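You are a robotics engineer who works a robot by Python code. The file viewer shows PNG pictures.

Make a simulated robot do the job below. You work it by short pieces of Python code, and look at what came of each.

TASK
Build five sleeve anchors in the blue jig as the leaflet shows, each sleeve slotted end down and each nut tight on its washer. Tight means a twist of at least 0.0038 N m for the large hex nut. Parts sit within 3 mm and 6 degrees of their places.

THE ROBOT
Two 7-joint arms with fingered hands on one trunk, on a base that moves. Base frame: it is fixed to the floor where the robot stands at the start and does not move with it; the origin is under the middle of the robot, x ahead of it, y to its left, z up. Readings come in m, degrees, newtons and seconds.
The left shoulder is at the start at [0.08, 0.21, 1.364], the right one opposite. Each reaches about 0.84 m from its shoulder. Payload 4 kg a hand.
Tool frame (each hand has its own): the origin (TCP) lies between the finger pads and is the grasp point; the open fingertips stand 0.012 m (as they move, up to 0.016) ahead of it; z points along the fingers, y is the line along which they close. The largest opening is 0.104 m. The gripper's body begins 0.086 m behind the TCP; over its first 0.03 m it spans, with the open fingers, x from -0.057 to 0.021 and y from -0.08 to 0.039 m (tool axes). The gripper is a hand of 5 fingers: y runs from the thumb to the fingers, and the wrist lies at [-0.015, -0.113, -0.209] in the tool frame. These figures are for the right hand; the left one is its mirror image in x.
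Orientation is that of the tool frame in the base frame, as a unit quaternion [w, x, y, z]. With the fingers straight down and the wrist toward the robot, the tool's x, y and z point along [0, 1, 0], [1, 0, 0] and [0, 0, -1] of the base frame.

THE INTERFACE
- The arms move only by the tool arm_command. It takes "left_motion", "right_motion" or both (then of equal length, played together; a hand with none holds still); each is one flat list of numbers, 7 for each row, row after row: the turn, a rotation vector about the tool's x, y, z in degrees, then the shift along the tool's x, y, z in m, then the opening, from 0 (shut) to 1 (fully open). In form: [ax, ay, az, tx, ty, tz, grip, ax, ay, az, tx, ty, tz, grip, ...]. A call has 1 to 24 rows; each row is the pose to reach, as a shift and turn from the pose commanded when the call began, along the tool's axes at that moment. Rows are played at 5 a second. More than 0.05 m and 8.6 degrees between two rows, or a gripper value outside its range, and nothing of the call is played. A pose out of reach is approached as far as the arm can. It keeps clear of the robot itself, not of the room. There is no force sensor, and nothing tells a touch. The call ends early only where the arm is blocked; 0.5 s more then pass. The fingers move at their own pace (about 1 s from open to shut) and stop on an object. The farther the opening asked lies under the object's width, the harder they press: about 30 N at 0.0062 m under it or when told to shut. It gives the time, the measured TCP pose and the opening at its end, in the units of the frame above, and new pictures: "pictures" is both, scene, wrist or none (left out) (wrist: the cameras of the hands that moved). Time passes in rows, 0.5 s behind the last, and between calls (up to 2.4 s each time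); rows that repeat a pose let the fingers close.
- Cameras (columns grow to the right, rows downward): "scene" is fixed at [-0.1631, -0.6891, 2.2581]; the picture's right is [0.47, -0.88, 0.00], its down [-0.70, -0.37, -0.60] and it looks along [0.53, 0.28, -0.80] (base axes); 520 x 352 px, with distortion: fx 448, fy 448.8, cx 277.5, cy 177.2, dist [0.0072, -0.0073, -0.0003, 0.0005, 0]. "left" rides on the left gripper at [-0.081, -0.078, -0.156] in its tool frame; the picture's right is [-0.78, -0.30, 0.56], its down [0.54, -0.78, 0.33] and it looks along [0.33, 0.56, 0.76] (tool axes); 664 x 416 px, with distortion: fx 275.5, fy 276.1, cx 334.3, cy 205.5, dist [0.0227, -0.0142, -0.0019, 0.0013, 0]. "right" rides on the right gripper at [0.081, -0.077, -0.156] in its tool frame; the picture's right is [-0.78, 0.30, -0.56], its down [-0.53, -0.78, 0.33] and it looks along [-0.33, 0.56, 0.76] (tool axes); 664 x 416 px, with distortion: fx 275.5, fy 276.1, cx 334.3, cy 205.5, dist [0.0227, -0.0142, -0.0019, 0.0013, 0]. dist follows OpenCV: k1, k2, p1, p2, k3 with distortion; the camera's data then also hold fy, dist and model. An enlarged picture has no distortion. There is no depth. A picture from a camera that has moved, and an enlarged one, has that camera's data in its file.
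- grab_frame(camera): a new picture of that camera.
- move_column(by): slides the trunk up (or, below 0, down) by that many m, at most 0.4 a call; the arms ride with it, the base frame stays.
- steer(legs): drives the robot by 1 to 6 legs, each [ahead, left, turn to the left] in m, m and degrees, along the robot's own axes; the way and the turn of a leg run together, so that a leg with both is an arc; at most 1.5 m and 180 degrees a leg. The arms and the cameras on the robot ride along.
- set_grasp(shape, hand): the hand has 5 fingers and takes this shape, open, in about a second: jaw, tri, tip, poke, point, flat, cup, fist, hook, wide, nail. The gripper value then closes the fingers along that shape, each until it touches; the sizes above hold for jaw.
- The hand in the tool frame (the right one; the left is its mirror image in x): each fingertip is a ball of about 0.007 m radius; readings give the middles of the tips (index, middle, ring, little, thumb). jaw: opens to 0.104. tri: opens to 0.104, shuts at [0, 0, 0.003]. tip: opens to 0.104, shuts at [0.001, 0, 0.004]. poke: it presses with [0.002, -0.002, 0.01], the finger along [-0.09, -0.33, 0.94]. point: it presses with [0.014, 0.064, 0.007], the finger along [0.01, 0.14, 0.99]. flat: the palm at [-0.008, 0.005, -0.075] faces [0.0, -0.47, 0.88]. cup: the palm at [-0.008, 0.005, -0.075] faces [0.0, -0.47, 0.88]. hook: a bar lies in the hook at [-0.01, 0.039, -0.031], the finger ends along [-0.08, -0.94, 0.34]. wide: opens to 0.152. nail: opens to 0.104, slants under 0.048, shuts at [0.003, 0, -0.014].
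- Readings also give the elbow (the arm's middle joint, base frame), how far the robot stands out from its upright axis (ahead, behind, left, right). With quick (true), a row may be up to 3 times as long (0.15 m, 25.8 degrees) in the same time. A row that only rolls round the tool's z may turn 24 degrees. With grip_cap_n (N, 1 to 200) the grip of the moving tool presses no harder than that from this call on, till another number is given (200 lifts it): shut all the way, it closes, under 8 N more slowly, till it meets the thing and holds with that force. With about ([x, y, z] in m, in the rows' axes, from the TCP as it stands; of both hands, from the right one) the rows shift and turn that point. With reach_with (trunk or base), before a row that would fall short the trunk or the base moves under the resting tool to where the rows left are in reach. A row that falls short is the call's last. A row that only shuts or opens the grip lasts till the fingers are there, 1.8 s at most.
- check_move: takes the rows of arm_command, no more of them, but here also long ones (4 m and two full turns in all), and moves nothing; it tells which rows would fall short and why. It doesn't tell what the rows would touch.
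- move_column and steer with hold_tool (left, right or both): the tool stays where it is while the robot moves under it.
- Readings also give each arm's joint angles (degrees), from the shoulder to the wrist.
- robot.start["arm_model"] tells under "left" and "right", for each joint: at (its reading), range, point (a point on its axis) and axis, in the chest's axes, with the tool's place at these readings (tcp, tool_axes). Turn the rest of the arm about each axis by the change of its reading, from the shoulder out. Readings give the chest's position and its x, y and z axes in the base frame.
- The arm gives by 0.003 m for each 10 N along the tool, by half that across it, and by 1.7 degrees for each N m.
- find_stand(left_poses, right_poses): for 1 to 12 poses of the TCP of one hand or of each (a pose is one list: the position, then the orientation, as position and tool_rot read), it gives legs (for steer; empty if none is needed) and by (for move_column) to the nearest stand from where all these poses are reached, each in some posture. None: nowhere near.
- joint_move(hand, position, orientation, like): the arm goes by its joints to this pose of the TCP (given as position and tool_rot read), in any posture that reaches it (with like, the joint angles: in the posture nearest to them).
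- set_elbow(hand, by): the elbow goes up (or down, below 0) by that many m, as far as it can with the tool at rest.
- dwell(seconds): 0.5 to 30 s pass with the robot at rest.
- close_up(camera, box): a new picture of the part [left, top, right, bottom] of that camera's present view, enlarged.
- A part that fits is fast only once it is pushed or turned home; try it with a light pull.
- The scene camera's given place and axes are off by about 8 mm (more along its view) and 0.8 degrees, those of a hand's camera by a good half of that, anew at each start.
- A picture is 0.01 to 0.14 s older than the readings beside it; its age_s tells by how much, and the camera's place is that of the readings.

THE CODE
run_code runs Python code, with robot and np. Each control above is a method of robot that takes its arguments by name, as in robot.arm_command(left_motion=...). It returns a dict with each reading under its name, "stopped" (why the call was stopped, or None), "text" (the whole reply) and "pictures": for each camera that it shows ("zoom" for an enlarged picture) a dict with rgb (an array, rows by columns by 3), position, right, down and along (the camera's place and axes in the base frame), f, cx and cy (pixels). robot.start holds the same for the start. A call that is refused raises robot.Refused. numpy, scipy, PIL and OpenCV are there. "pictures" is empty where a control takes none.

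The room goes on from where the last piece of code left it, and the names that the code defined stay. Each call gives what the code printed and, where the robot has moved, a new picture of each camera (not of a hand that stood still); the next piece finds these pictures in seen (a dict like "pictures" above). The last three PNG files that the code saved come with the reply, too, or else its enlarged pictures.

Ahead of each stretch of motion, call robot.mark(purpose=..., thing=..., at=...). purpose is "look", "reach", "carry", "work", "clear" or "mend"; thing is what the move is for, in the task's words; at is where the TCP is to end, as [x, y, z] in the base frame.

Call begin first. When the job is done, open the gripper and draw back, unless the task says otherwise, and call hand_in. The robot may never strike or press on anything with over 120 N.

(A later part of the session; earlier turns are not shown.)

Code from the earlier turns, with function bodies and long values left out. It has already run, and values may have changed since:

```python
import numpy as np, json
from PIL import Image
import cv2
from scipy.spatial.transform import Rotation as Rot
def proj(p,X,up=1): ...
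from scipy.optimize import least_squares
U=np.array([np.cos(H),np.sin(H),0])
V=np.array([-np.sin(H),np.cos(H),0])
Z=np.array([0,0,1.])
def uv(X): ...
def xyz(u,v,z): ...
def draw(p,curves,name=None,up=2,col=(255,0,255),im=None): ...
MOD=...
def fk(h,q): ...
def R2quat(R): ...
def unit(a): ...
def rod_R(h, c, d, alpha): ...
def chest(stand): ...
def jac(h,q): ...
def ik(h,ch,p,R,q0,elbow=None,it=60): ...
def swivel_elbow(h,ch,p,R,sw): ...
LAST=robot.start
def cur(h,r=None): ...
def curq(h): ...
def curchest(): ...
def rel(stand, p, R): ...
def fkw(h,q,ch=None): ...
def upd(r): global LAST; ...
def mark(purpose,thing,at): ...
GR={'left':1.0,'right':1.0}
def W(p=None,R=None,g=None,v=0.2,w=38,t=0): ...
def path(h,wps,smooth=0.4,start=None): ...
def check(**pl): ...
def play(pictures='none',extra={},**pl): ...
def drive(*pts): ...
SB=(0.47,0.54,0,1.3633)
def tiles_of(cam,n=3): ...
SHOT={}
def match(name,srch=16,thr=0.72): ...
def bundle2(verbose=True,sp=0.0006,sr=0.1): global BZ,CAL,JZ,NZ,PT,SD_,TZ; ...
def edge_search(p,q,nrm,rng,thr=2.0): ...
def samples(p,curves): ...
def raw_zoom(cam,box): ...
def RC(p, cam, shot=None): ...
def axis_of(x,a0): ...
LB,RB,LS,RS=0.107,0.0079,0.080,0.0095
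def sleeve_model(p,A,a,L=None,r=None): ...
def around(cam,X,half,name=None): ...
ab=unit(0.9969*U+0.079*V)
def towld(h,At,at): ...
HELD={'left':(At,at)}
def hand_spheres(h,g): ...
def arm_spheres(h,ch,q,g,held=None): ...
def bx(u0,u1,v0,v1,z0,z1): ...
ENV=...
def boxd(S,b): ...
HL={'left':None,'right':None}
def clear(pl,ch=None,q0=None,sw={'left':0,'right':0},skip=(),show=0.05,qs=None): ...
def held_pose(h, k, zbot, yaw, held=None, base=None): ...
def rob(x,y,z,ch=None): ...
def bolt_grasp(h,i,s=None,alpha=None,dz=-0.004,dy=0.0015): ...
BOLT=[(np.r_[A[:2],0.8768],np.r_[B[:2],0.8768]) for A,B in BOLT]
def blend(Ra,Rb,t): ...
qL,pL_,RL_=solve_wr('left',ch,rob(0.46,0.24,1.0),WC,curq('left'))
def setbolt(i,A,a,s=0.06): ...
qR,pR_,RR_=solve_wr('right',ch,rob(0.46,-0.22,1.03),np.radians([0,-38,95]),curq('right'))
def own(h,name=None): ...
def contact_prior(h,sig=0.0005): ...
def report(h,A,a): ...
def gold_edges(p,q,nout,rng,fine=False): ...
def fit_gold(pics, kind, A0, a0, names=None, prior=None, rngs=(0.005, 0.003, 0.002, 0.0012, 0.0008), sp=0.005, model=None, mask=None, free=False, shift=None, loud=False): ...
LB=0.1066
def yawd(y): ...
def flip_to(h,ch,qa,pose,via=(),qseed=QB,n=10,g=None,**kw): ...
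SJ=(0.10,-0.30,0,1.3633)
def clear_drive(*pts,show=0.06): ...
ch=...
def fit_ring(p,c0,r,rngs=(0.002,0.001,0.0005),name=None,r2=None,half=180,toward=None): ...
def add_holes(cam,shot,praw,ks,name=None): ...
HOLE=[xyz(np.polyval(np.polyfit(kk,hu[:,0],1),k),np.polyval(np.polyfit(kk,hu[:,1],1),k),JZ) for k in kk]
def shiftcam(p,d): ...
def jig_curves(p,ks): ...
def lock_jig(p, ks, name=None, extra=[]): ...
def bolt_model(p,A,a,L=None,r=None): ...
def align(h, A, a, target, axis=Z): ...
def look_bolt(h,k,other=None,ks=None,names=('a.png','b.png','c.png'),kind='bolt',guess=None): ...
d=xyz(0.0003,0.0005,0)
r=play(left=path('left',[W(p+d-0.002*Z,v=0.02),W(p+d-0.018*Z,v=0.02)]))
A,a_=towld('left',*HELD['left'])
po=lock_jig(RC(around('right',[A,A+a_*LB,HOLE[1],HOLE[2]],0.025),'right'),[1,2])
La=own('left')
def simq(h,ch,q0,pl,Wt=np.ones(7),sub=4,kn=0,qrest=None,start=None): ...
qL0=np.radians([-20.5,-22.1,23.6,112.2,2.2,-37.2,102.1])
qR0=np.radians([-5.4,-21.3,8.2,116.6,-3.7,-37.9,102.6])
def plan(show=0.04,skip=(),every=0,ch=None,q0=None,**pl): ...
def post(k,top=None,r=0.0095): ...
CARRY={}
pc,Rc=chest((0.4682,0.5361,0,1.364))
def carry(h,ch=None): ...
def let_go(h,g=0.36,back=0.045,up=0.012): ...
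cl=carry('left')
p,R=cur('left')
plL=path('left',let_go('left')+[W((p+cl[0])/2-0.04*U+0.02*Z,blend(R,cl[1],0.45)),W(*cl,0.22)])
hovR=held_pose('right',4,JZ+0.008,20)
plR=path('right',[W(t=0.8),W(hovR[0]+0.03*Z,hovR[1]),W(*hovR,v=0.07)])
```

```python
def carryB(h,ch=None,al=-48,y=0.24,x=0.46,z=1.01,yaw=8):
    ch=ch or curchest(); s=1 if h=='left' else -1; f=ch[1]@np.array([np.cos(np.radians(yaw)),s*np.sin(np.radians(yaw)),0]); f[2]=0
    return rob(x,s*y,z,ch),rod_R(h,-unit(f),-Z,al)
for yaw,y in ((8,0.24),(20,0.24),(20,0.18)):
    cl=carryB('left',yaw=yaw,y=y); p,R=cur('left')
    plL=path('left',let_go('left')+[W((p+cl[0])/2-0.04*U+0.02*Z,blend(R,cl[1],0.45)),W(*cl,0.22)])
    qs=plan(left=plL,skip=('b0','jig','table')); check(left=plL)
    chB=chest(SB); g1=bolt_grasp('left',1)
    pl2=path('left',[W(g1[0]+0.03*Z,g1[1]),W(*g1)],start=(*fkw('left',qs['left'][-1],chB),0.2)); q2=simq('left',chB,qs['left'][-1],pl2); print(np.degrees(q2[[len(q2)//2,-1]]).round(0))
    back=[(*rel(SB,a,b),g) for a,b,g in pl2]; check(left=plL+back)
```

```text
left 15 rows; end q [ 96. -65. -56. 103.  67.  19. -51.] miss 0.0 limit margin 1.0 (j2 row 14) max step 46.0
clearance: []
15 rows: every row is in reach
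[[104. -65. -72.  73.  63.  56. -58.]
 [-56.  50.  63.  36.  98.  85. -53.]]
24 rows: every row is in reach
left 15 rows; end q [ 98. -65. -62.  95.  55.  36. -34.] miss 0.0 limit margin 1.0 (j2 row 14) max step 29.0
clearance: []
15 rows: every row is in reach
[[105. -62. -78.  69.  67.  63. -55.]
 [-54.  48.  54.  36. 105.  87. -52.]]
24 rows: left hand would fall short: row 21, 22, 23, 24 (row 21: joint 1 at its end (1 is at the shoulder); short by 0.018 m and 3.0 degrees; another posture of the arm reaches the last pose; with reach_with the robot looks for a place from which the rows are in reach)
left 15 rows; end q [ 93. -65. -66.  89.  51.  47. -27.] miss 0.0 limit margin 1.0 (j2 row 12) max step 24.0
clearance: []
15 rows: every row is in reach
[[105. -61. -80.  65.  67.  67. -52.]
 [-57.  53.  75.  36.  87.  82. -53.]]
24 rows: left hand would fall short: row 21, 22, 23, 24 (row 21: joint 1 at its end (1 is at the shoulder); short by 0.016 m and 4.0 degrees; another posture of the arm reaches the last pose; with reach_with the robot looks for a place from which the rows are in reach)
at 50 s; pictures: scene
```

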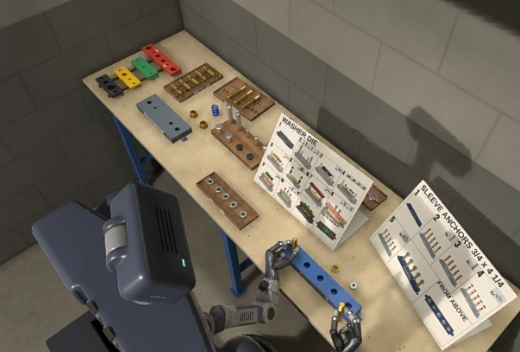

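```python
chB=chest(SB); chJ=chest(SJ)
def chain(h,q,segs,verbose=True):
    out=[]
    for name,ch_,wps in segs:
        pl=path(h,wps,start=(*fkw(h,q,ch_),0.2)); Q=simq(h,ch_,q,pl); q=Q[-1]; lo,hi=MOD[h]['rng'].T
        p,R,P,A=fk(h,q); miss=np.linalg.norm(fkw(h,q,ch_)[0]-pl[-1][0])
        if verbose: print('  ',name,np.degrees(q).round(0),'elbow',P[3].round(2),'margin',np.degrees(np.minimum(Q-lo,hi-Q)).min().round(0),'min|j6|',np.degrees(np.abs(Q[:,5]).min()).round(0),'rows',len(pl),'miss',round(miss*1000,1))
        out.append(q)
    return out
HN={'left':(np.array([0.06,-0.003,-0.008]),unit([-0.993,0,0.12])),'right':(np.array([-0.061,-0.001,-0.008]),unit([0.993,0,0.12]))}
for h,i,k,yw in (('left',1,1,-6),('right',3,3,20)):
  for sw in (0,20):
    cB=carryB(h,chJ,al=-45,y=0.2,yaw=20,x=0.47); q,err,P=ik(h,chJ,*cB,np.radians([-20,-5,0,100,110,60,-30]),swivel_elbow(h,chJ,*cB,sw)[0]); print(h,sw,np.degrees(q).round(0),err)
    g=bolt_grasp(h,i); pz_=held_pose(h,k,JZ-0.014,yw,HN[h])
    _=chain(h,q,[('pick',chB,[W(g[0]+0.04*Z,g[1]),W(*g)]),('carry',chB,[W(g[0]+0.06*Z),W(*carryB(h,chB,al=-45,y=0.2,yaw=20,x=0.47))]),('place',chJ,[W(pz_[0]+0.05*Z,pz_[1]),W(*pz_)]),('carry',chJ,[W(pz_[0]-0.045*U+0.01*Z),W(*cB)])])
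```

```text
left 0 [-31.  12.   0.  90. 123. 103. -37.] 2.365847631156342e-07
   pick [-38.  42.   3.  36. 146.  98. -45.] elbow [ 0.22  0.09 -0.24] margin 7.0 min|j6| 98.0 rows 9 miss 0.0
   carry [-31.  12.  -0.  90. 123. 103. -36.] elbow [ 0.11  0.19 -0.3 ] margin 5.0 min|j6| 100.0 rows 9 miss 0.0
   place [-45.  20. -15.  31.  90.  91.  43.] elbow [ 0.14  0.15 -0.29] margin 13.0 min|j6| 87.0 rows 11 miss 0.0
   carry [-32.  12.   1.  90. 123. 103. -37.] elbow [ 0.11  0.19 -0.3 ] margin 12.0 min|j6| 91.0 rows 11 miss 0.0
left 20 [ 16.  19. -60.  90. 140. 114. -27.] 0.0002523856630282175
   pick [-31.  42. -19.  36. 163. 100. -40.] elbow [ 0.24  0.12 -0.23] margin 1.0 min|j6| 100.0 rows 9 miss 0.0
   carry [-11.  13. -24.  90. 128. 107. -34.] elbow [ 0.13  0.21 -0.3 ] margin 1.0 min|j6| 102.0 rows 9 miss 0.0
   place [-36.  22. -39.  31. 105.  95.  44.] elbow [ 0.17  0.16 -0.28] margin 9.0 min|j6| 91.0 rows 11 miss 0.0
   carry [-12.  12. -23.  90. 128. 107. -34.] elbow [ 0.12  0.21 -0.3 ] margin 8.0 min|j6| 93.0 rows 11 miss 0.0
right 0 [-31.  11.   0.  90. 123. 103. -37.] 5.062192485823728e-07
   pick [-35.  34.   1.  47. 144.  95. -56.] elbow [ 0.2  -0.12 -0.26] margin 11.0 min|j6| 95.0 rows 9 miss 0.0
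   carry [-31.  11.   0.  90. 123. 103. -37.] elbow [ 0.11 -0.19 -0.3 ] margin 9.0 min|j6| 96.0 rows 10 miss 0.0
   place [-38.   2.  -3.  52.  65.  68.  47.] elbow [ 0.07 -0.22 -0.3 ] margin 13.0 min|j6| 64.0 rows 12 miss 0.0
   carry [-29.  11.  -2.  90. 123. 103. -36.] elbow [ 0.11 -0.19 -0.3 ] margin 12.0 min|j6| 69.0 rows 12 miss 0.0
right 20 [ 16.  19. -60.  90. 140. 114. -27.] 4.207920227187298e-07
   pick [-22.  36. -28.  47. 163.  98. -49.] elbow [ 0.23 -0.16 -0.25] margin 1.0 min|j6| 98.0 rows 9 miss 0.0
   carry [ -5.  13. -32.  90. 130. 108. -33.] elbow [ 0.13 -0.22 -0.3 ] margin 1.0 min|j6| 100.0 rows 10 miss 0.0
   place [ -9.   2. -34.  52.  68.  69.  46.] elbow [ 0.08 -0.22 -0.3 ] margin 9.0 min|j6| 62.0 rows 12 miss 0.0
   carry [ -1.  14. -36.  90. 131. 109. -32.] elbow [ 0.13 -0.22 -0.29] margin 6.0 min|j6| 66.0 rows 12 miss 0.0
at 50 s; pictures: none, as the robot has not moved
```

```python
def carryB(h,ch=None,al=-45,y=0.23,x=0.47,z=1.02,yaw=3):
    ch=ch or curchest(); s=1 if h=='left' else -1; f=ch[1]@np.array([np.cos(np.radians(yaw)),s*np.sin(np.radians(yaw)),0]); f[2]=0
    return rob(x,s*y,z,ch),rod_R(h,-unit(f),-Z,al)
p,R=cur('left')
plL=path('left',let_go('left')+[W(p-0.075*U+0.05*V+0.07*Z,None,0.22,v=0.15)])
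plR=path('right',[W(t=0.4),W(hovR[0]+0.03*Z,hovR[1]),W(*hovR,v=0.07)])
qs=plan(left=plL,right=plR)
ch=curchest(); cB=carryB('left'); qc,err,P=ik('left',ch,*cB,np.radians([-20,-5,0,100,110,60,-30]),swivel_elbow('left',ch,*cB,0)[0]); print(np.degrees(qc).round(0))
qa=qs['left'][-1]; QJ=[qa+(qc-qa)*t for t in np.linspace(0,1,12)]; PJ=[(*fkw('left',q),0.22) for q in QJ]; print(np.array([uv(x[0]) for x in PJ]).round(3))
clear(dict(left=PJ),qs={'left':QJ},q0={'right':qs['right'][-1]})
if check(left=plL,right=plR):
    mark('clear','cone bolt',plL[-1][0]); r=play(left=plL,right=plR)
```

```text
left 11 rows; end q [ 63. -43. -41.  80.  -1.  48.  68.] miss 0.0 limit margin 13.0 (j1 row 0) max step 9.0
right 12 rows; end q [ 40. -12. -49.  64.  34.  48.  59.] miss 0.0 limit margin 41.0 (j2 row 0) max step 16.0
clearance: [('left hand b0', -7, 0), ('left hand jig', -1, 2), ('right held jig', 8, 11), ('left hand table', 9, 0), ('right hand jig', 14, 11), ('right hand table', 34, 11)]
[-20.  -1.  -3. 105. 128.  84. -52.]
[[ 0.522 -0.144  1.006]
 [ 0.506 -0.101  1.014]
 [ 0.495 -0.059  1.025]
 [ 0.489 -0.021  1.038]
 [ 0.488  0.012  1.049]
 [ 0.491  0.037  1.058]
 [ 0.498  0.054  1.061]
 [ 0.509  0.059  1.058]
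 [ 0.525  0.05   1.051]
 [ 0.542  0.026  1.04 ]
 [ 0.558 -0.014  1.028]
 [ 0.569 -0.072  1.02 ]]
clearance: []
12 rows: every row is in reach
left at [ 0.5229 -0.1441  1.0067] off mm [1.2 0.4 0.8] deg 0.0 w 0.022 q [72.2, -48.7, -36.3, 80.1, -19.5, 50.2, 79.5] elbow [ 0.092 -0.31   1.18 ]
right at [ 0.5946 -0.4477  0.9661] off mm [-1.5  0.6 -0.5] deg 0.31 w 0.0111 q [40.6, -12.8, -48.6, 64.8, 31.4, 48.1, 60.5] elbow [ 0.106 -0.469  1.078]
at 54 s; pictures: scene, right, left
```

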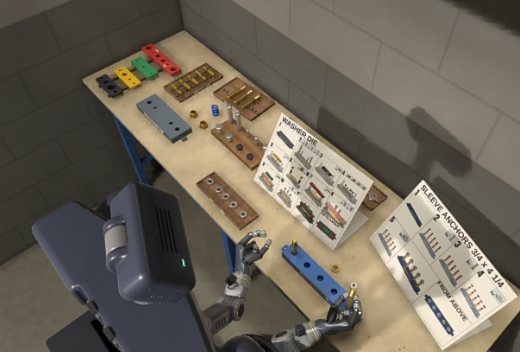

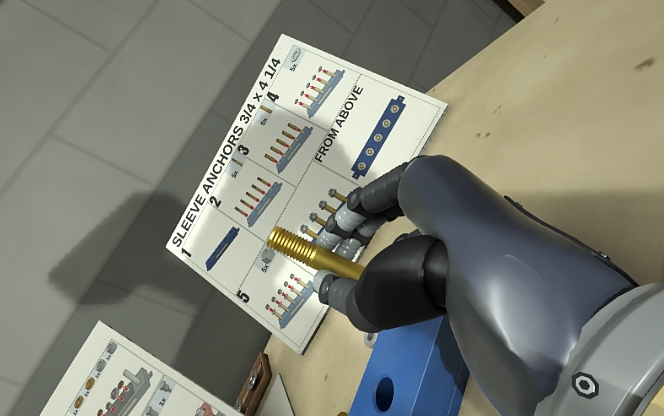

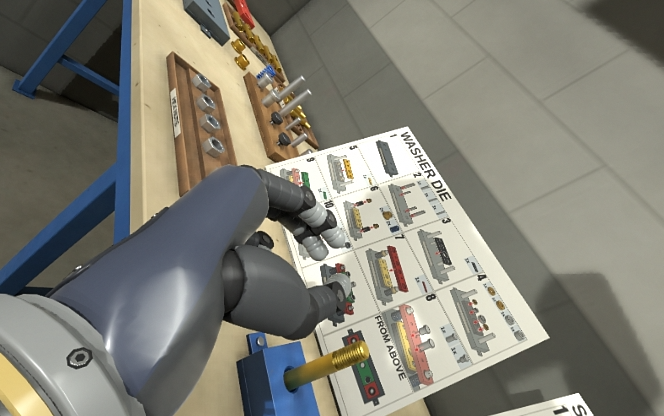

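```python
po=RC(around('left',[HOLE[0]-0.02*Z,HOLE[0]+0.085*Z],0.02),'left'); ps=RC(around('scene',[HOLE[0],HOLE[0]+0.085*Z],0.02),'scene')
A,a_,info=fit_gold([ps,po],'bolt',HOLE[0]-0.025*Z,Z,names=['c.png'],shift=[0,0.0015],mask=lambda p,X,k:X[:,2]>JZ+0.003,prior=lambda A,a:(A-HOLE[0])[:2]/0.0004); print(info,(uv(A-HOLE[0])*1000).round(2),np.degrees(uv(a_)[:2]).round(2))
A,a_=look_bolt('right',4,names=('a.png','b.png'))
```

```text
['43/49', '55/63 sh[-0.1  0. ]'] [  0.13  -0.17 -26.61] [ 0.27 -0.01]
['47/51', '51/61 sh[-0.3 -0.5]'] bottom - hole [-2.22 -0.77  8.34] tilt deg [2.9  0.96]
right end [-61.5   2.   -9.8] dir [ 0.983 -0.019  0.181] at x=0 [0.  0.8 1.5] tip dist [11.8, 12.0, 14.7]
at 54 s; pictures: c.png, a.png, b.png
```

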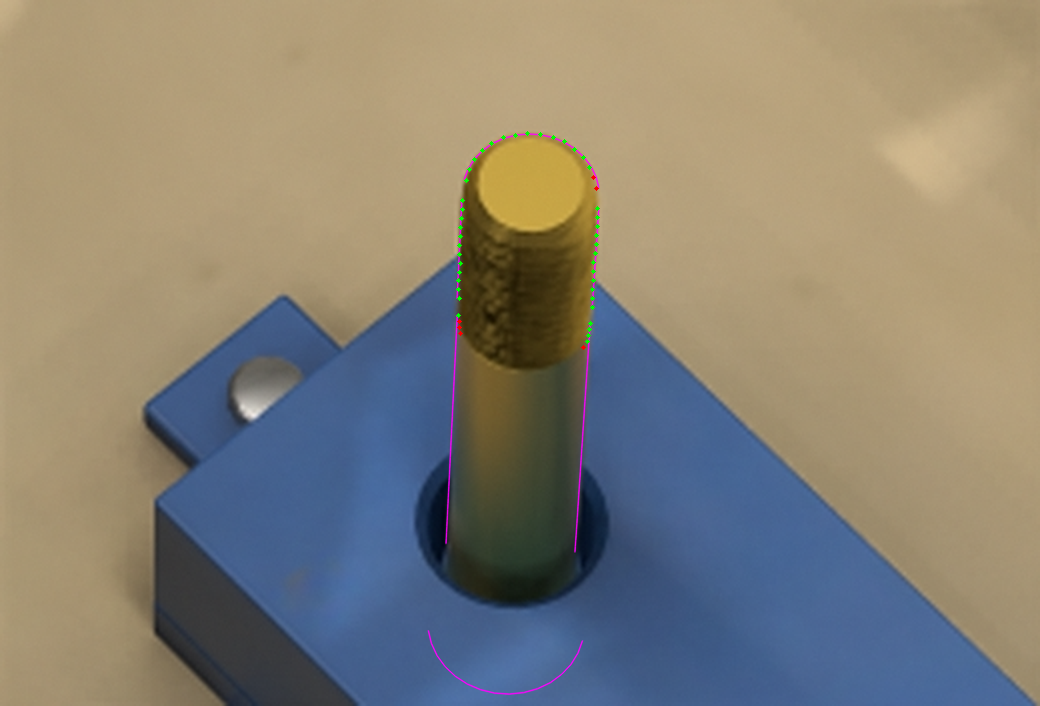

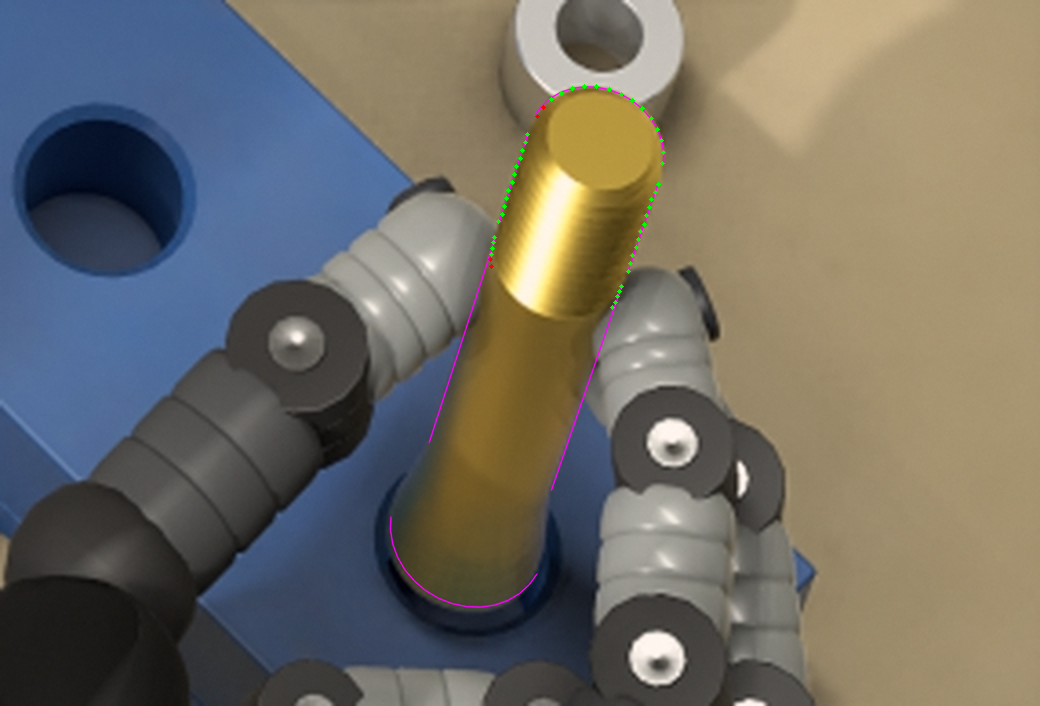

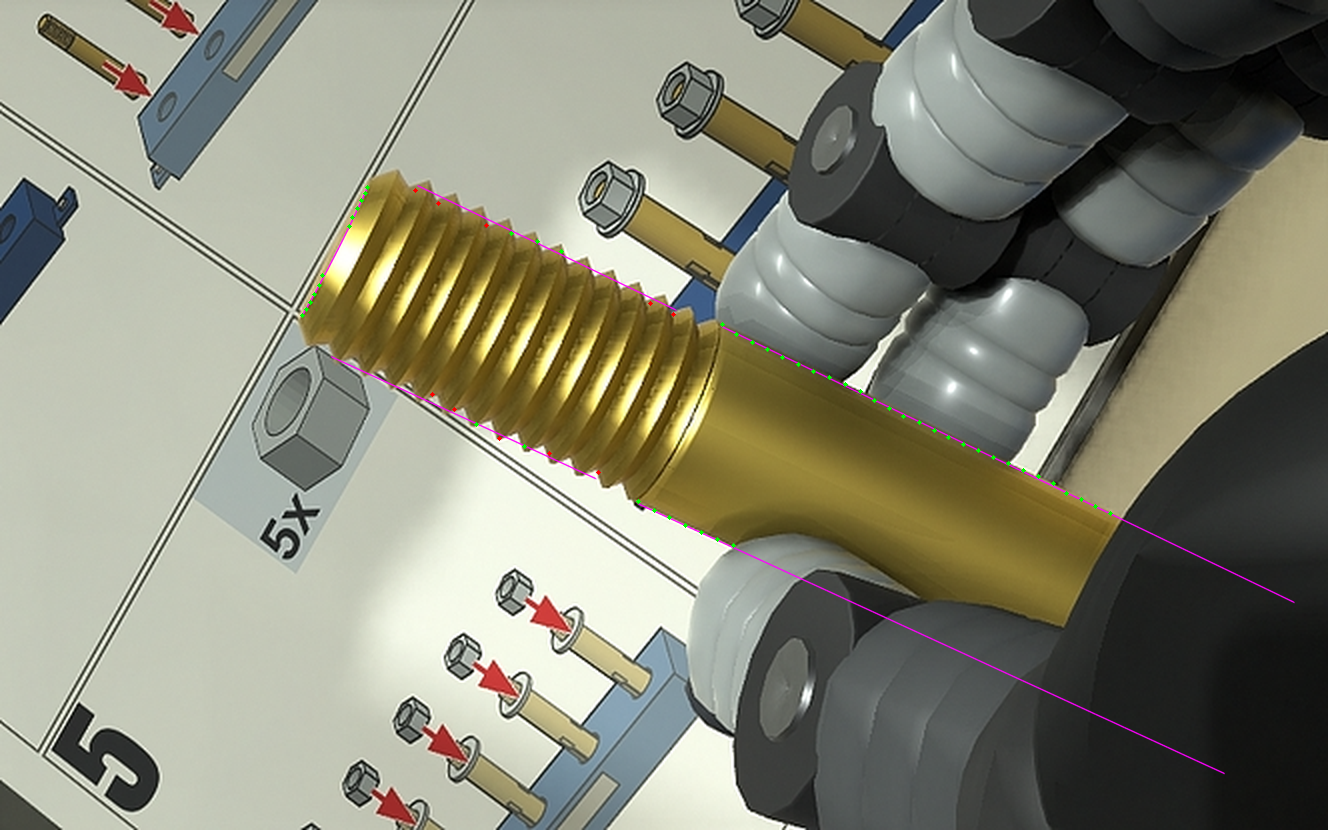

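```python
def occluded(p,X,hands,marg=0.0015):
    o=p['position']; D=X-o; dist=np.linalg.norm(D,axis=1); D/=dist[:,None]; occ=np.zeros(len(X),bool)
    for h in hands:
        pp,R=cur(h); S=hand_spheres(h,max(0.15,LAST[h+'_grip_width']/0.104)); S=S[np.linalg.norm(S[:,:3]@R.T+pp-o,axis=1)>0.05]; Cc=S[:,:3]@R.T+pp-o
        t=D@Cc.T; d2=(Cc**2).sum(1)[None,:]-t**2; occ|=((d2<(S[:,3]+marg)[None,:]**2)&(t<dist[:,None]-0.004)&(t>0)).any(1)
    return occ
def refine(pics,kind,A0,a0,shift,prior=None,names=None,hands=(),mask=None,rngs=(0.0009,0.0006,0.0004),model=None,extra=None):
    f0=model or (bolt_model if kind=='bolt' else sleeve_model); L0=LB if kind=='bolt' else LS; sp=0.005; ns=len(pics)
    def pose(x): a=axis_of(x[3:5]*10,a0); return A0+x[:3]+0.5*L0*(a0-a),a
    def curves(x,k):
        A,a=pose(x); p=pics[k]; return f0(p,A+shift[k]*(x[5+2*k]*p['right']+x[6+2*k]*p['down'])/sp,a)
    x=np.zeros(5+2*ns)
    for it,rg in enumerate(rngs):
        data=[]; A,a=pose(x)
        for k,p in enumerate(pics):
            cs=curves(x,k); q,n=samples(p,cs); X=np.vstack(cs); inn=A+np.clip((X-A)@a,0.012,L0-0.012)[:,None]*a
            n*=np.sign(((q-proj(p,inn))*n).sum(1))[:,None]; sc_=p['f']/((X.mean(0)-p['position'])@p['along'])
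            e,ok=gold_edges(p,q,n,max(2.5,(rg+1.2*shift[k]*(it==0))*sc_),fine=True); e2,ok2=edge_search(p,q,n,max(2.5,rg*sc_),thr=1.0)
            if it==0 and shift[k]: ok2[:]=False
            e=np.where(ok[:,None],e,e2); ok=(ok|ok2)&~occluded(p,X,hands,0.0005 if not shift[k] else -0.001)
            if mask: ok&=mask(p,X,k)
            data.append((e,n,ok,sc_))
        def res(x):
            r=np.concatenate([(((proj(p,np.vstack(curves(x,k)))-e)*n).sum(1))[ok]/sc_ for k,(p,(e,n,ok,sc_)) in enumerate(zip(pics,data))])
            c=max(0.00015,rg/3); r=np.sign(r)*np.sqrt(np.log1p((r/c)**2))*c/0.0003
            return np.r_[r,x/sp,prior(*pose(x)) if prior else []]
        s=least_squares(res,x,x_scale=0.001); x=s.x
    A,a=pose(x); info=[]
    for k,(p,(e,n,ok,sc_)) in enumerate(zip(pics,data)):
        d=np.abs(((proj(p,np.vstack(curves(x,k)))-e)*n).sum(1))/sc_; good=ok&(d<0.00025); info.append(f'{good.sum()}/{ok.sum()}'+(f' sh{(shift[k]*x[5+2*k:7+2*k]/sp*1000).round(1)}' if shift[k] else ''))
        if names and k<len(names) and names[k]:
            im=draw(p,curves(x,k))
            if extra is not None: im=draw(p,extra,col=(0,255,255),im=im)
            for b,g_ in zip(e[ok],good[ok]): cv2.circle(im,(int(round(b[0]*2+.5)),int(round(b[1]*2+.5))),2,(0,255,0) if g_ else (255,0,0),-1)
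            Image.fromarray(im).save(names[k])
    return A,a,info
def look_bolt(h,k,other=None,ks=None,names=('a.png','b.png','c.png'),kind='bolt',guess=None):
    A,a_=guess or towld(h,*HELD[h]); L=LB if kind=='bolt' else LS
    pics=[RC(around('scene',[A,A+a_*L],0.022),'scene'),own(h)]; sh=[0,0.0012]
    if other:
        po=RC(around(other,[A,A+a_*L]+[HOLE[j] for j in ks],0.018),other); pics.append(lock_jig(po,ks)); sh.append(0)
    A,a_,info=fit_gold(pics,kind,A,a_,shift=sh,prior=contact_prior(h,0.0015))
    print('gold',(uv(A-HOLE[k])*1000).round(2),np.degrees(uv(a_)[:2]).round(2))
    A,a_,info=refine(pics,kind,A,a_,sh,contact_prior(h,0.0015),names,hands=[h])
    print(info,'bottom - hole',(uv(A-HOLE[k])*1000).round(2),'tilt deg',np.degrees(uv(a_)[:2]).round(2)); HELD[h]=report(h,A,a_); return A,a_
A,a_=look_bolt('right',4,names=('a.png',))
```

```text
gold [-2.84 -0.85  8.36] [3.25 1.02]
['84/90', '66/71 sh[-0.3 -0.5]'] bottom - hole [-3.01 -0.85  8.4 ] tilt deg [3.35 1.01]
right end [-61.4   1.8 -10.6] dir [ 0.982 -0.017  0.189] at x=0 [0.  0.7 1.2] tip dist [11.9, 12.2, 14.7]
at 54 s; pictures: a.png
```

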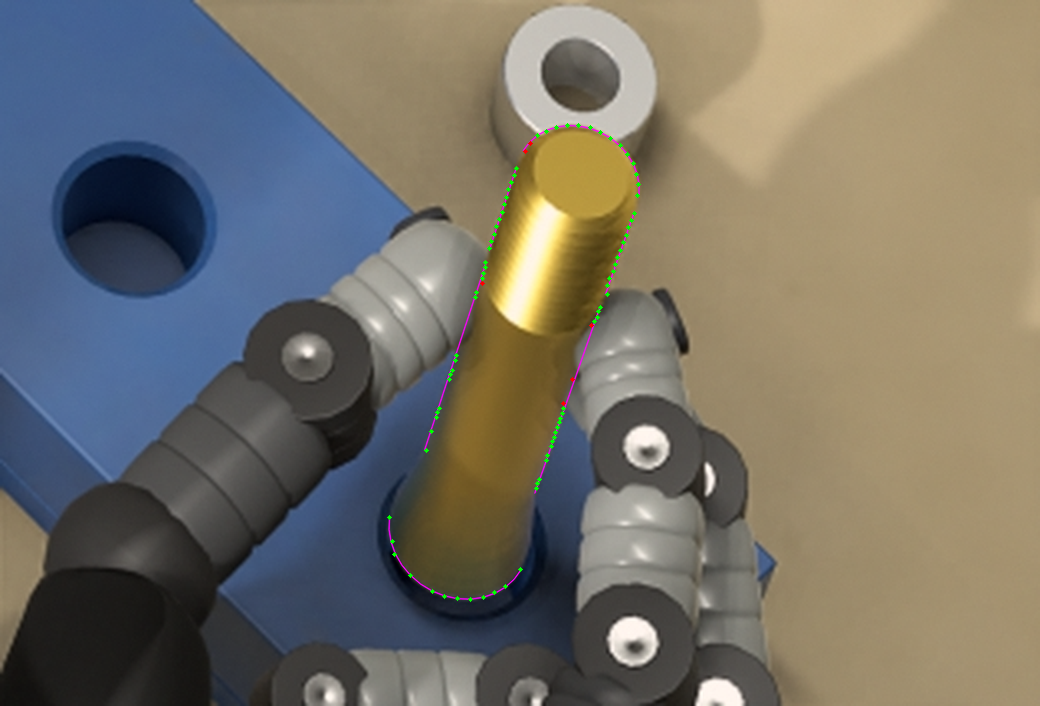

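```python
def insert_bolt(h,k,A,a_,d=0.014):
    T1=align(h,A,a_,HOLE[k]+0.003*Z)
    pl=path(h,[W(*T1,v=0.03,t=0.4),W(t=0.3),W(T1[0]-(0.003+d)*Z,v=0.02)])
    HL[h]=None; clear({h:pl[-1:]},qs={h:[simq(h,curchest(),curq(h),pl)[-1]]},show=0.015)
    mark('carry','cone bolt',pl[-1][0]); return pl
pl=insert_bolt('right',4,A,a_,0.013)
r=play(right=pl); print(r['right_fingertips'])
def check_in(h,name='a.png',kind='bolt'):
    A,a_=towld(h,*HELD[h]); L=LB if kind=='bolt' else LS; f=bolt_model if kind=='bolt' else sleeve_model
    ps=RC(around('scene',[A,A+a_*L],0.022),'scene'); po=own(h); i1=draw(ps,f(ps,A,a_),up=1); i2=draw(po,f(po,A,a_),up=1)
    out=np.zeros((415,1184,3),np.uint8); out[:i1.shape[0],:520]=i1; out[:i2.shape[0],520:]=i2[:415]; Image.fromarray(out).save(name)
check_in('right')
```

```text
clearance: [('right hand jig', -9, 0), ('right hand table', 5, 0)]
right at [ 0.5934 -0.4479  0.9488] off mm [-0.6  0.   4.1] deg 0.27 w 0.0111 q [41.8, -6.5, -57.6, 54.9, 37.9, 58.0, 63.1] elbow [ 0.13  -0.491  1.069]
[[0.0078, 0.0124, 0.0039], [-0.0077, 0.0122, 0.0043], [-0.0248, -0.0038, -0.0657], [-0.0357, -0.0064, -0.0712], [0.0003, -0.0139, 0.0025]]
at 56 s; pictures: scene, right, a.png
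```

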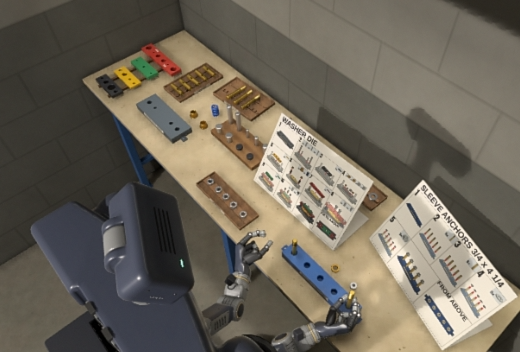

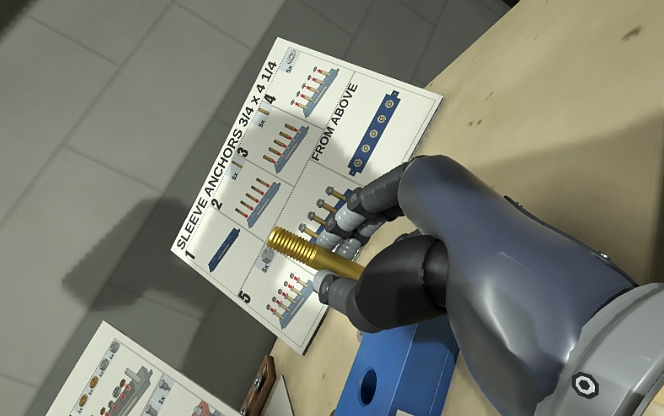

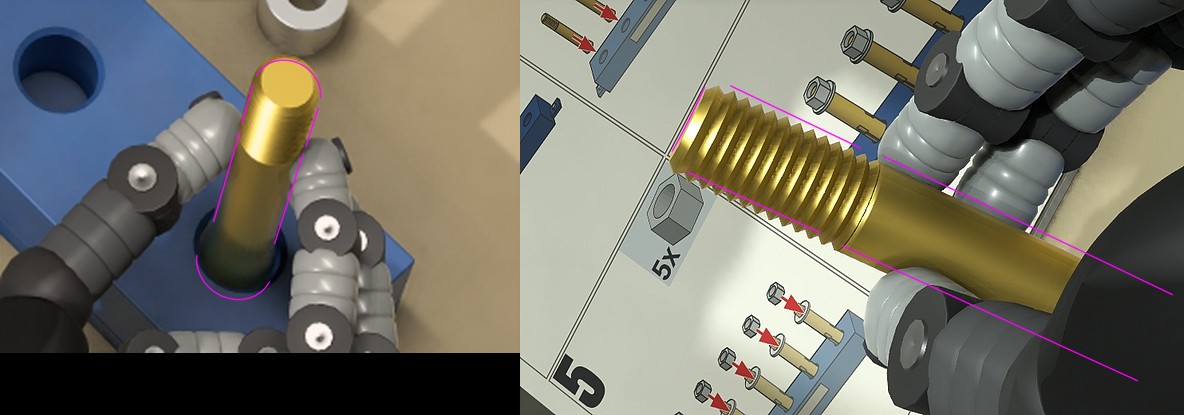

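```python
p,R=cur('right'); zb=unit(R[:,2]*[1,1,0]); ENV['b4']=post(4); cR=carryB('right')
plR=path('right',[W(p+0.0045*Z,t=0.3),W(p+0.006*Z,g=0.36,t=0.6),W(t=0.1),W(p-0.045*zb+0.025*Z,v=0.09),W((p+cR[0])/2-0.05*U+0.035*Z,blend(R,cR[1],0.45)),W(*cR,0.22)])
qs=plan(right=plR,skip=('b4','jig'))
if check(right=plR):
    mark('clear','cone bolt',cR[0]); r=play(right=plR)
ps=RC(around('scene',[HOLE[4],HOLE[4]+0.085*Z],0.02),'scene'); _=draw(ps,bolt_model(ps,HOLE[4]-0.026*Z,Z),'a.png')
```

```text
right 18 rows; end q [ 96. -65. -60. 105.  85.  20. -75.] miss 0.0 limit margin 1.0 (j2 row 16) max step 85.0
clearance: [('L upper R elbow', -91, 13), ('L elbow R elbow', -85, 12), ('L upper R upper', -81, 13), ('L elbow R upper', -77, 12), ('L elbow R fore', -35, 12), ('L upper R fore', -23, 12), ('L fore R fore', -7, 13), ('right hand table', 10, 0), ('L fore R elbow', 11, 13), ('L fore R upper', 17, 13)]
18 rows: every row is in reach
right at [ 0.5655 -0.5317  1.016 ] off mm [ 0.7 -0.6 -4. ] deg 0.31 w 0.0263 q [46.5, -5.4, -65.6, 105.3, 123.9, 79.4, -54.9] elbow [ 0.136 -0.494  1.065]
at 63 s; pictures: scene, right, a.png
```

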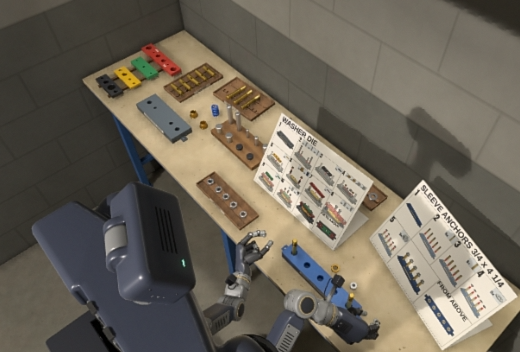

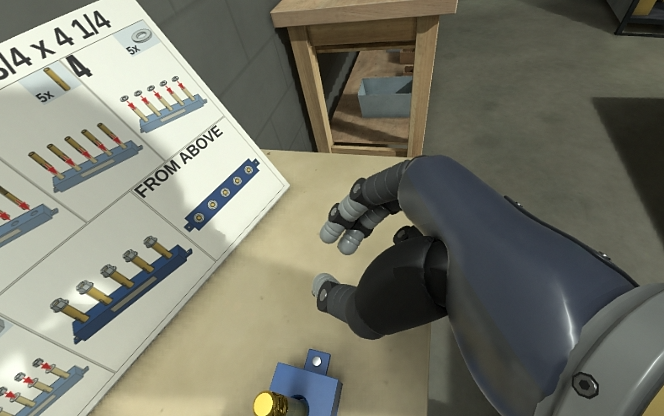

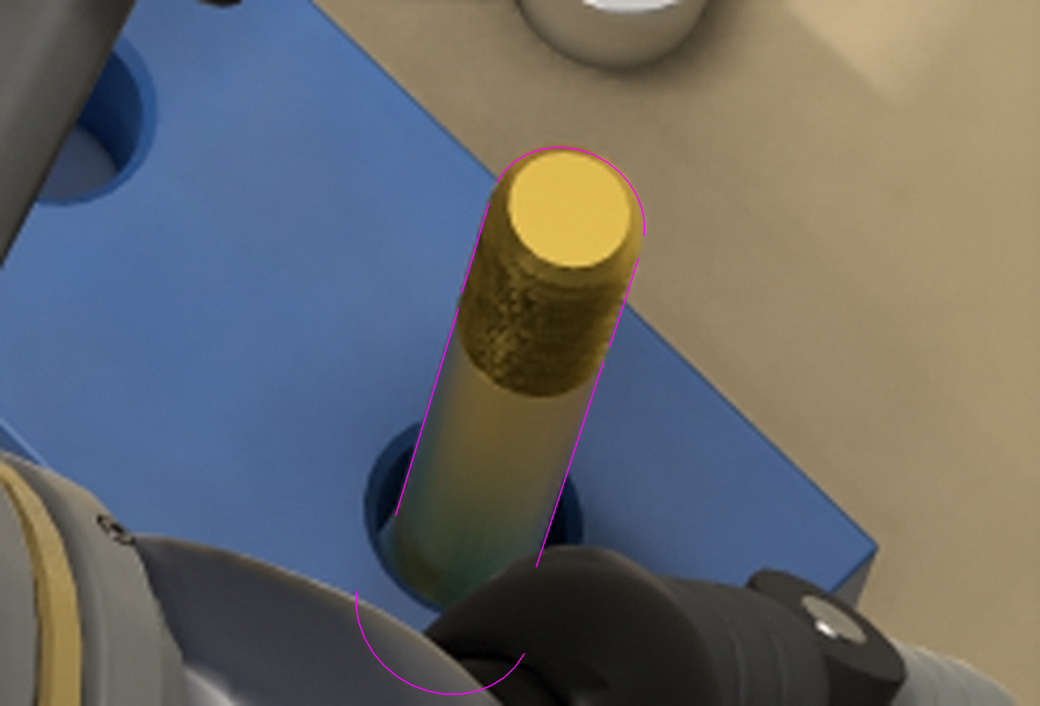

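```python
def jcheck(h,pose,like,n=14,show=0.05,sw=0):
    ch=curchest(); qc,err,P=ik(h,ch,*pose,np.radians(like),swivel_elbow(h,ch,*pose,sw)[0] if sw is not None else None); qa=curq(h)
    QJ=[qa+(qc-qa)*t for t in np.linspace(0,1,n)]; PJ=[(*fkw(h,q),GR[h]) for q in QJ]; print(np.degrees(qc).round(0),err)
    return qc,clear2({h:PJ},{h:QJ},show=show)
def clear2(pl,qs,ch=None,q0=None,skip=(),show=0.04):
    ch=ch or curchest(); n=max(len(v) for v in pl.values()); worst={}
    for i in range(n):
        D={}
        for h in ('left','right'):
            q=qs[h][min(i,len(qs[h])-1)] if h in pl else (q0 or {}).get(h,curq(h)); g=pl[h][min(i,len(pl[h])-1)][2] if h in pl else GR[h]
            D[h]=arm_spheres(h,ch,q,g,HL[h])
            if h in pl:
                for part,S in D[h].items():
                    for en,b in ENV.items():
                        if en in skip or (h,en) in skip or (part,en) in skip: continue
                        k=(h,part,en); worst[k]=min(worst.get(k,(9,0)),(boxd(S,b).min(),i))
        for a,Sa in D['left'].items():
            for b,Sb_ in D['right'].items():
                d=(np.linalg.norm(Sa[:,None,:3]-Sb_[None,:,:3],axis=2)-Sa[:,None,3]-Sb_[None,:,3]).min(); k=('L',a,'R '+b); worst[k]=min(worst.get(k,(9,0)),(d,i))
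    print('clearance:',[(' '.join(k),round(d*1000),i) for k,(d,i) in sorted(worst.items(),key=lambda t:t[1]) if d<show]); return min(d for d,i in worst.values())
def jmove(h,pose,qc):
    r=upd(robot.joint_move(hand=h,position=[float(x) for x in pose[0]],orientation=R2quat(pose[1]),like=[float(x) for x in np.degrees(qc)])); print(h,uv(cur(h)[0]),r[h+'_joint angles'],r['time_s']); return r
def plan(show=0.04,skip=(),every=0,ch=None,q0=None,need=0.004,margin=2,**pl):
    ch_=ch or curchest(); qs={}; ok=True
    for h,v in pl.items():
        qa=(q0 or {}).get(h,curq(h)); qs[h]=simq(h,ch_,qa,v); p,R=fkw(h,qs[h][-1],ch_)
        lo,hi=MOD[h]['rng'].T; mg=np.degrees(np.minimum(qs[h]-lo,hi-qs[h])); j=np.unravel_index(mg.argmin(),mg.shape); stp=np.degrees(np.abs(np.diff(np.vstack([qa,qs[h]]),axis=0)).max())
        print(h,len(v),'rows; end q',np.degrees(qs[h][-1]).round(0),'miss',round(np.linalg.norm(p-v[-1][0])*1000,1),'limit margin',mg.min().round(0),f'(j{j[1]+1} row {j[0]})','max step',stp.round(0))
        ok&=mg.min()>=margin and stp<30
        if every: print(np.degrees(qs[h][::every]).round(0))
    ok&=clear2(pl,qs,ch,q0,skip,show)>=need
    global QS; QS=qs
    if ch is None: ok&=check(**pl)
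    if not ok: print('NOT OK')
    return ok
cB=carryB('left'); qc,cl_=jcheck('left',cB,[-20,-1,-3,105,128,84,-52])
if cl_>0.03:
    mark('reach','cone bolt',bolt_grasp('left',1)[0]); jmove('left',cB,qc)
    way=[(0.17,0.37,0),(0.47,0.54,0)]; clear_drive(*way)
```

```text
[-20.  -1.  -3. 105. 128.  84. -52.] 6.171275278194636e-07
clearance: []
left [ 0.5677 -0.07    1.0208] [-7.1, -1.7, -15.7, 105.9, 127.1, 84.0, -52.6] 67.1
drive clearance: [('right hand b0', 25), ('right hand b4', 28), ('base leg 0', 30), ('right hand card1', 43)]
at 67 s; pictures: scene, right, left
```

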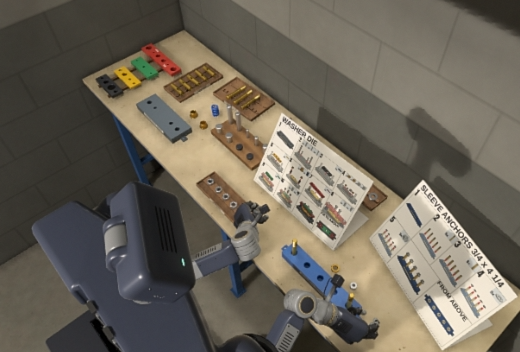

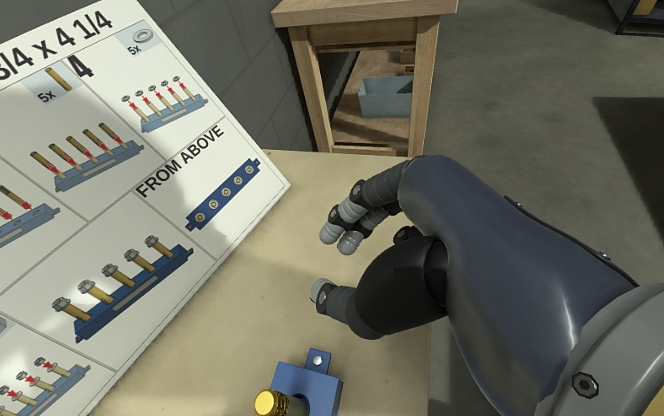

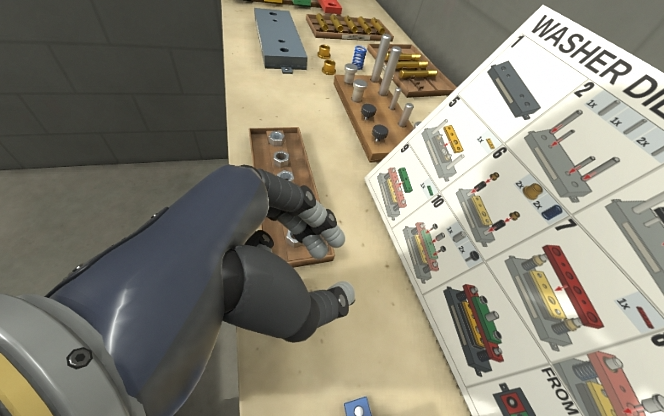

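```python
Sb=RC(raw_zoom('scene',[215,78,275,120]),'scene'); ZB=TZ+0.0168
flat=lambda z:(lambda A,a:np.r_[(A[2]-z)/0.00005,a[2]/0.0005])
def setbolt(i,A,a,s=0.06):
    c=A+s*a; c[2]=ZB; a=unit(a*[1,1,0]); BOLT[i]=(c-s*a,c-s*a+LB*a)
for i in (1,2,3):
    A,a_,info=fit_gold([Sb],'bolt',BOLT[i][0],ab,prior=flat(ZB),names=['a.png'] if i==1 else None); print(i,uv(A),uv(a_),info); setbolt(i,A,a_)
r=drive(*way)
g=bolt_grasp('left',1,dz=-0.0048,dy=0.001)
pl=path('left',[W(g[0]+0.075*Z-0.015*U+0.02*V,blend(cur('left')[1],g[1],0.75)),W(g[0]+0.026*Z,g[1],v=0.1)])
if plan(left=pl): r=play(left=pl)
```

```text
1 [0.9067 0.5685 0.8781] [0.9994 0.0336 0.0001] ['116/130']
2 [0.9101 0.5218 0.8781] [0.9964 0.0846 0.0001] ['125/130']
3 [0.9137 0.4754 0.8781] [0.9975 0.07   0.0001] ['119/130']
stand (array([0.4716, 0.5293, 1.3653]), np.float64(-0.11241717525874904), [0.6195, 0.3399, -19.7])
left 10 rows; end q [-30.  39. -16.  46. 158. 104. -46.] miss 0.0 limit margin 5.0 (j6 row 5) max step 9.0
clearance: [('L wrist R wrist', -2, 4), ('L fore R wrist', 13, 5), ('L wrist R fore', 13, 5), ('L wrist R hand', 15, 5), ('left hand wall', 28, 9), ('L fore R fore', 29, 5), ('left hand table', 30, 9), ('L fore R hand', 35, 5)]
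10 rows: every row is in reach
NOT OK
at 73 s; pictures: scene, right, left, a.png
```

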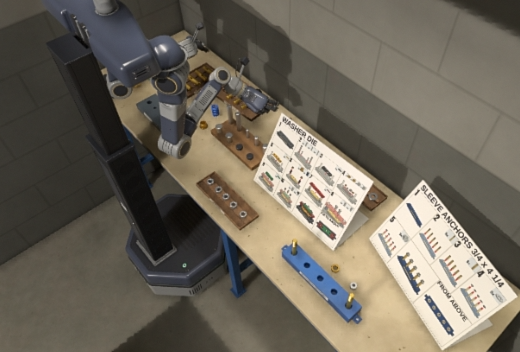

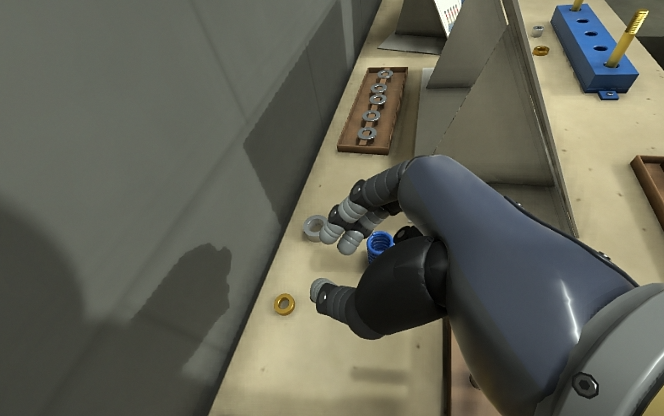

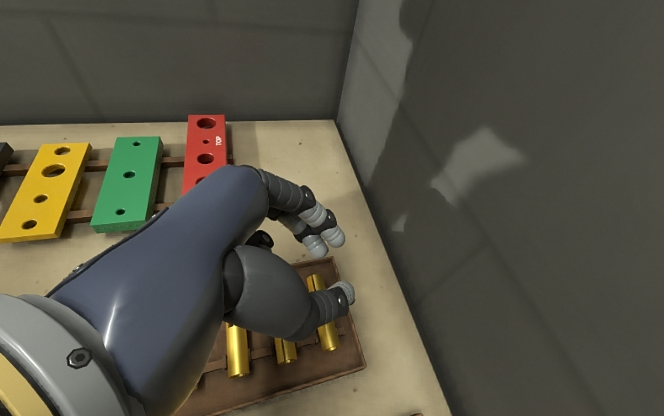

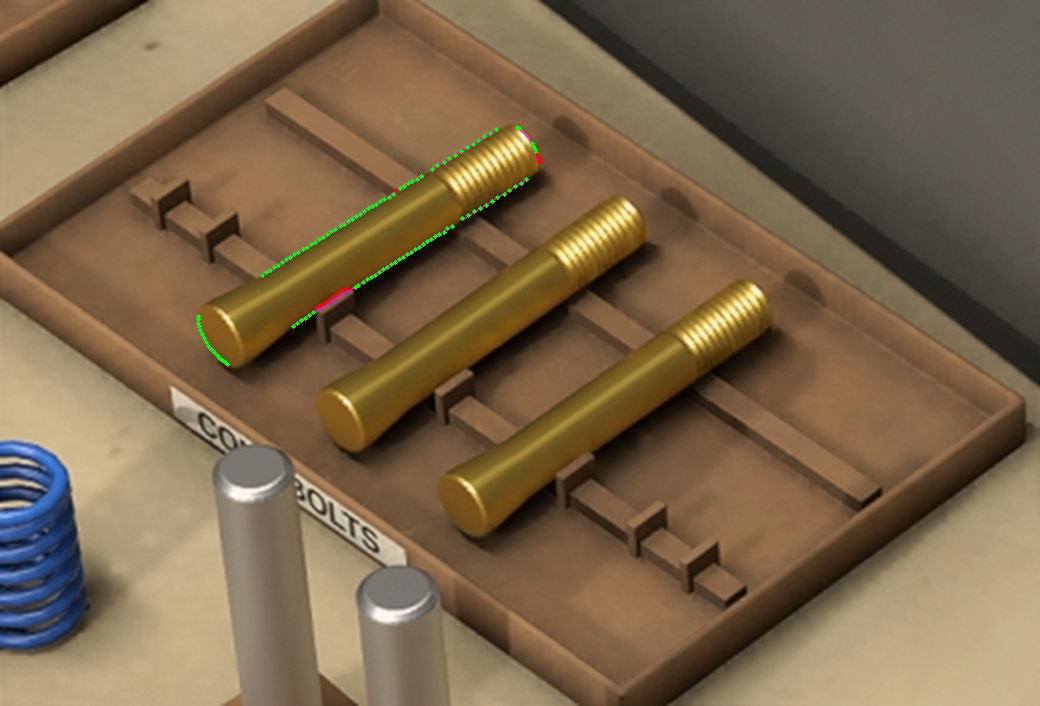

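```python
rw3_raw=raw_zoom('right',[320,55,430,165]); Image.fromarray(draw(RC(rw3_raw,'right'),[])).save('b.png')
SHOT['R5']=('right',tiles_of('right')); match('R5')
cR=carryB('right',y=0.29,x=0.48,z=1.0,al=-38,yaw=-3)
plR=path('right',[W(*cR,0.24,v=0.1)])
if plan(left=pl,right=plR): r=play(left=pl,right=plR)
def hover_fit(h,i,name='a.png'):
    A,B=BOLT[i]; po=RC(around(h,[A+0.03*ab,B],0.02),h); a0=unit(B-A)
    A2,a2,info=fit_gold([po],'bolt',A,a0,names=[name],prior=lambda A,a:np.r_[(A[2]-ZB)/0.0001,(a-a0)/0.002],mask=lambda p,X,k:~occluded(p,X,[h]))
    print('own camera sees it off by',(uv(A2-A)*1000).round(1),info); return A2,a2
A,a_=hover_fit('left',1)
```

```text
R5 16 offset mm [-4.6 -1.1] spread [0.56 0.56]
left 10 rows; end q [-30.  39. -16.  46. 158. 104. -46.] miss 0.0 limit margin 5.0 (j6 row 5) max step 9.0
right 6 rows; end q [ 52.  -3. -56. 105. 138.  70. -75.] miss 0.0 limit margin 26.0 (j5 row 5) max step 5.0
clearance: [('left hand wall', 28, 9), ('left hand table', 30, 9), ('L wrist R wrist', 33, 6)]
10 rows: every row is in reach
left at [0.9653 0.5714 0.9028] off mm [-1.4 -0.1  0.1] deg 0.34 w 0.0232 q [-39.1, 37.5, 4.8, 47.6, 143.0, 101.8, -52.1] elbow [0.676 0.632 1.115]
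right at [0.951  0.2347 1.0005] off mm [-0.  -3.6  0.5] deg 0.24 w 0.0247 q [51.9, -3.9, -54.8, 106.0, 137.6, 70.2, -75.3] elbow [0.518 0.331 1.066]
own camera sees it off by [ 1.2 -2.  -0. ] ['76/88']
at 76 s; pictures: scene, right, left, b.png, a.png
```

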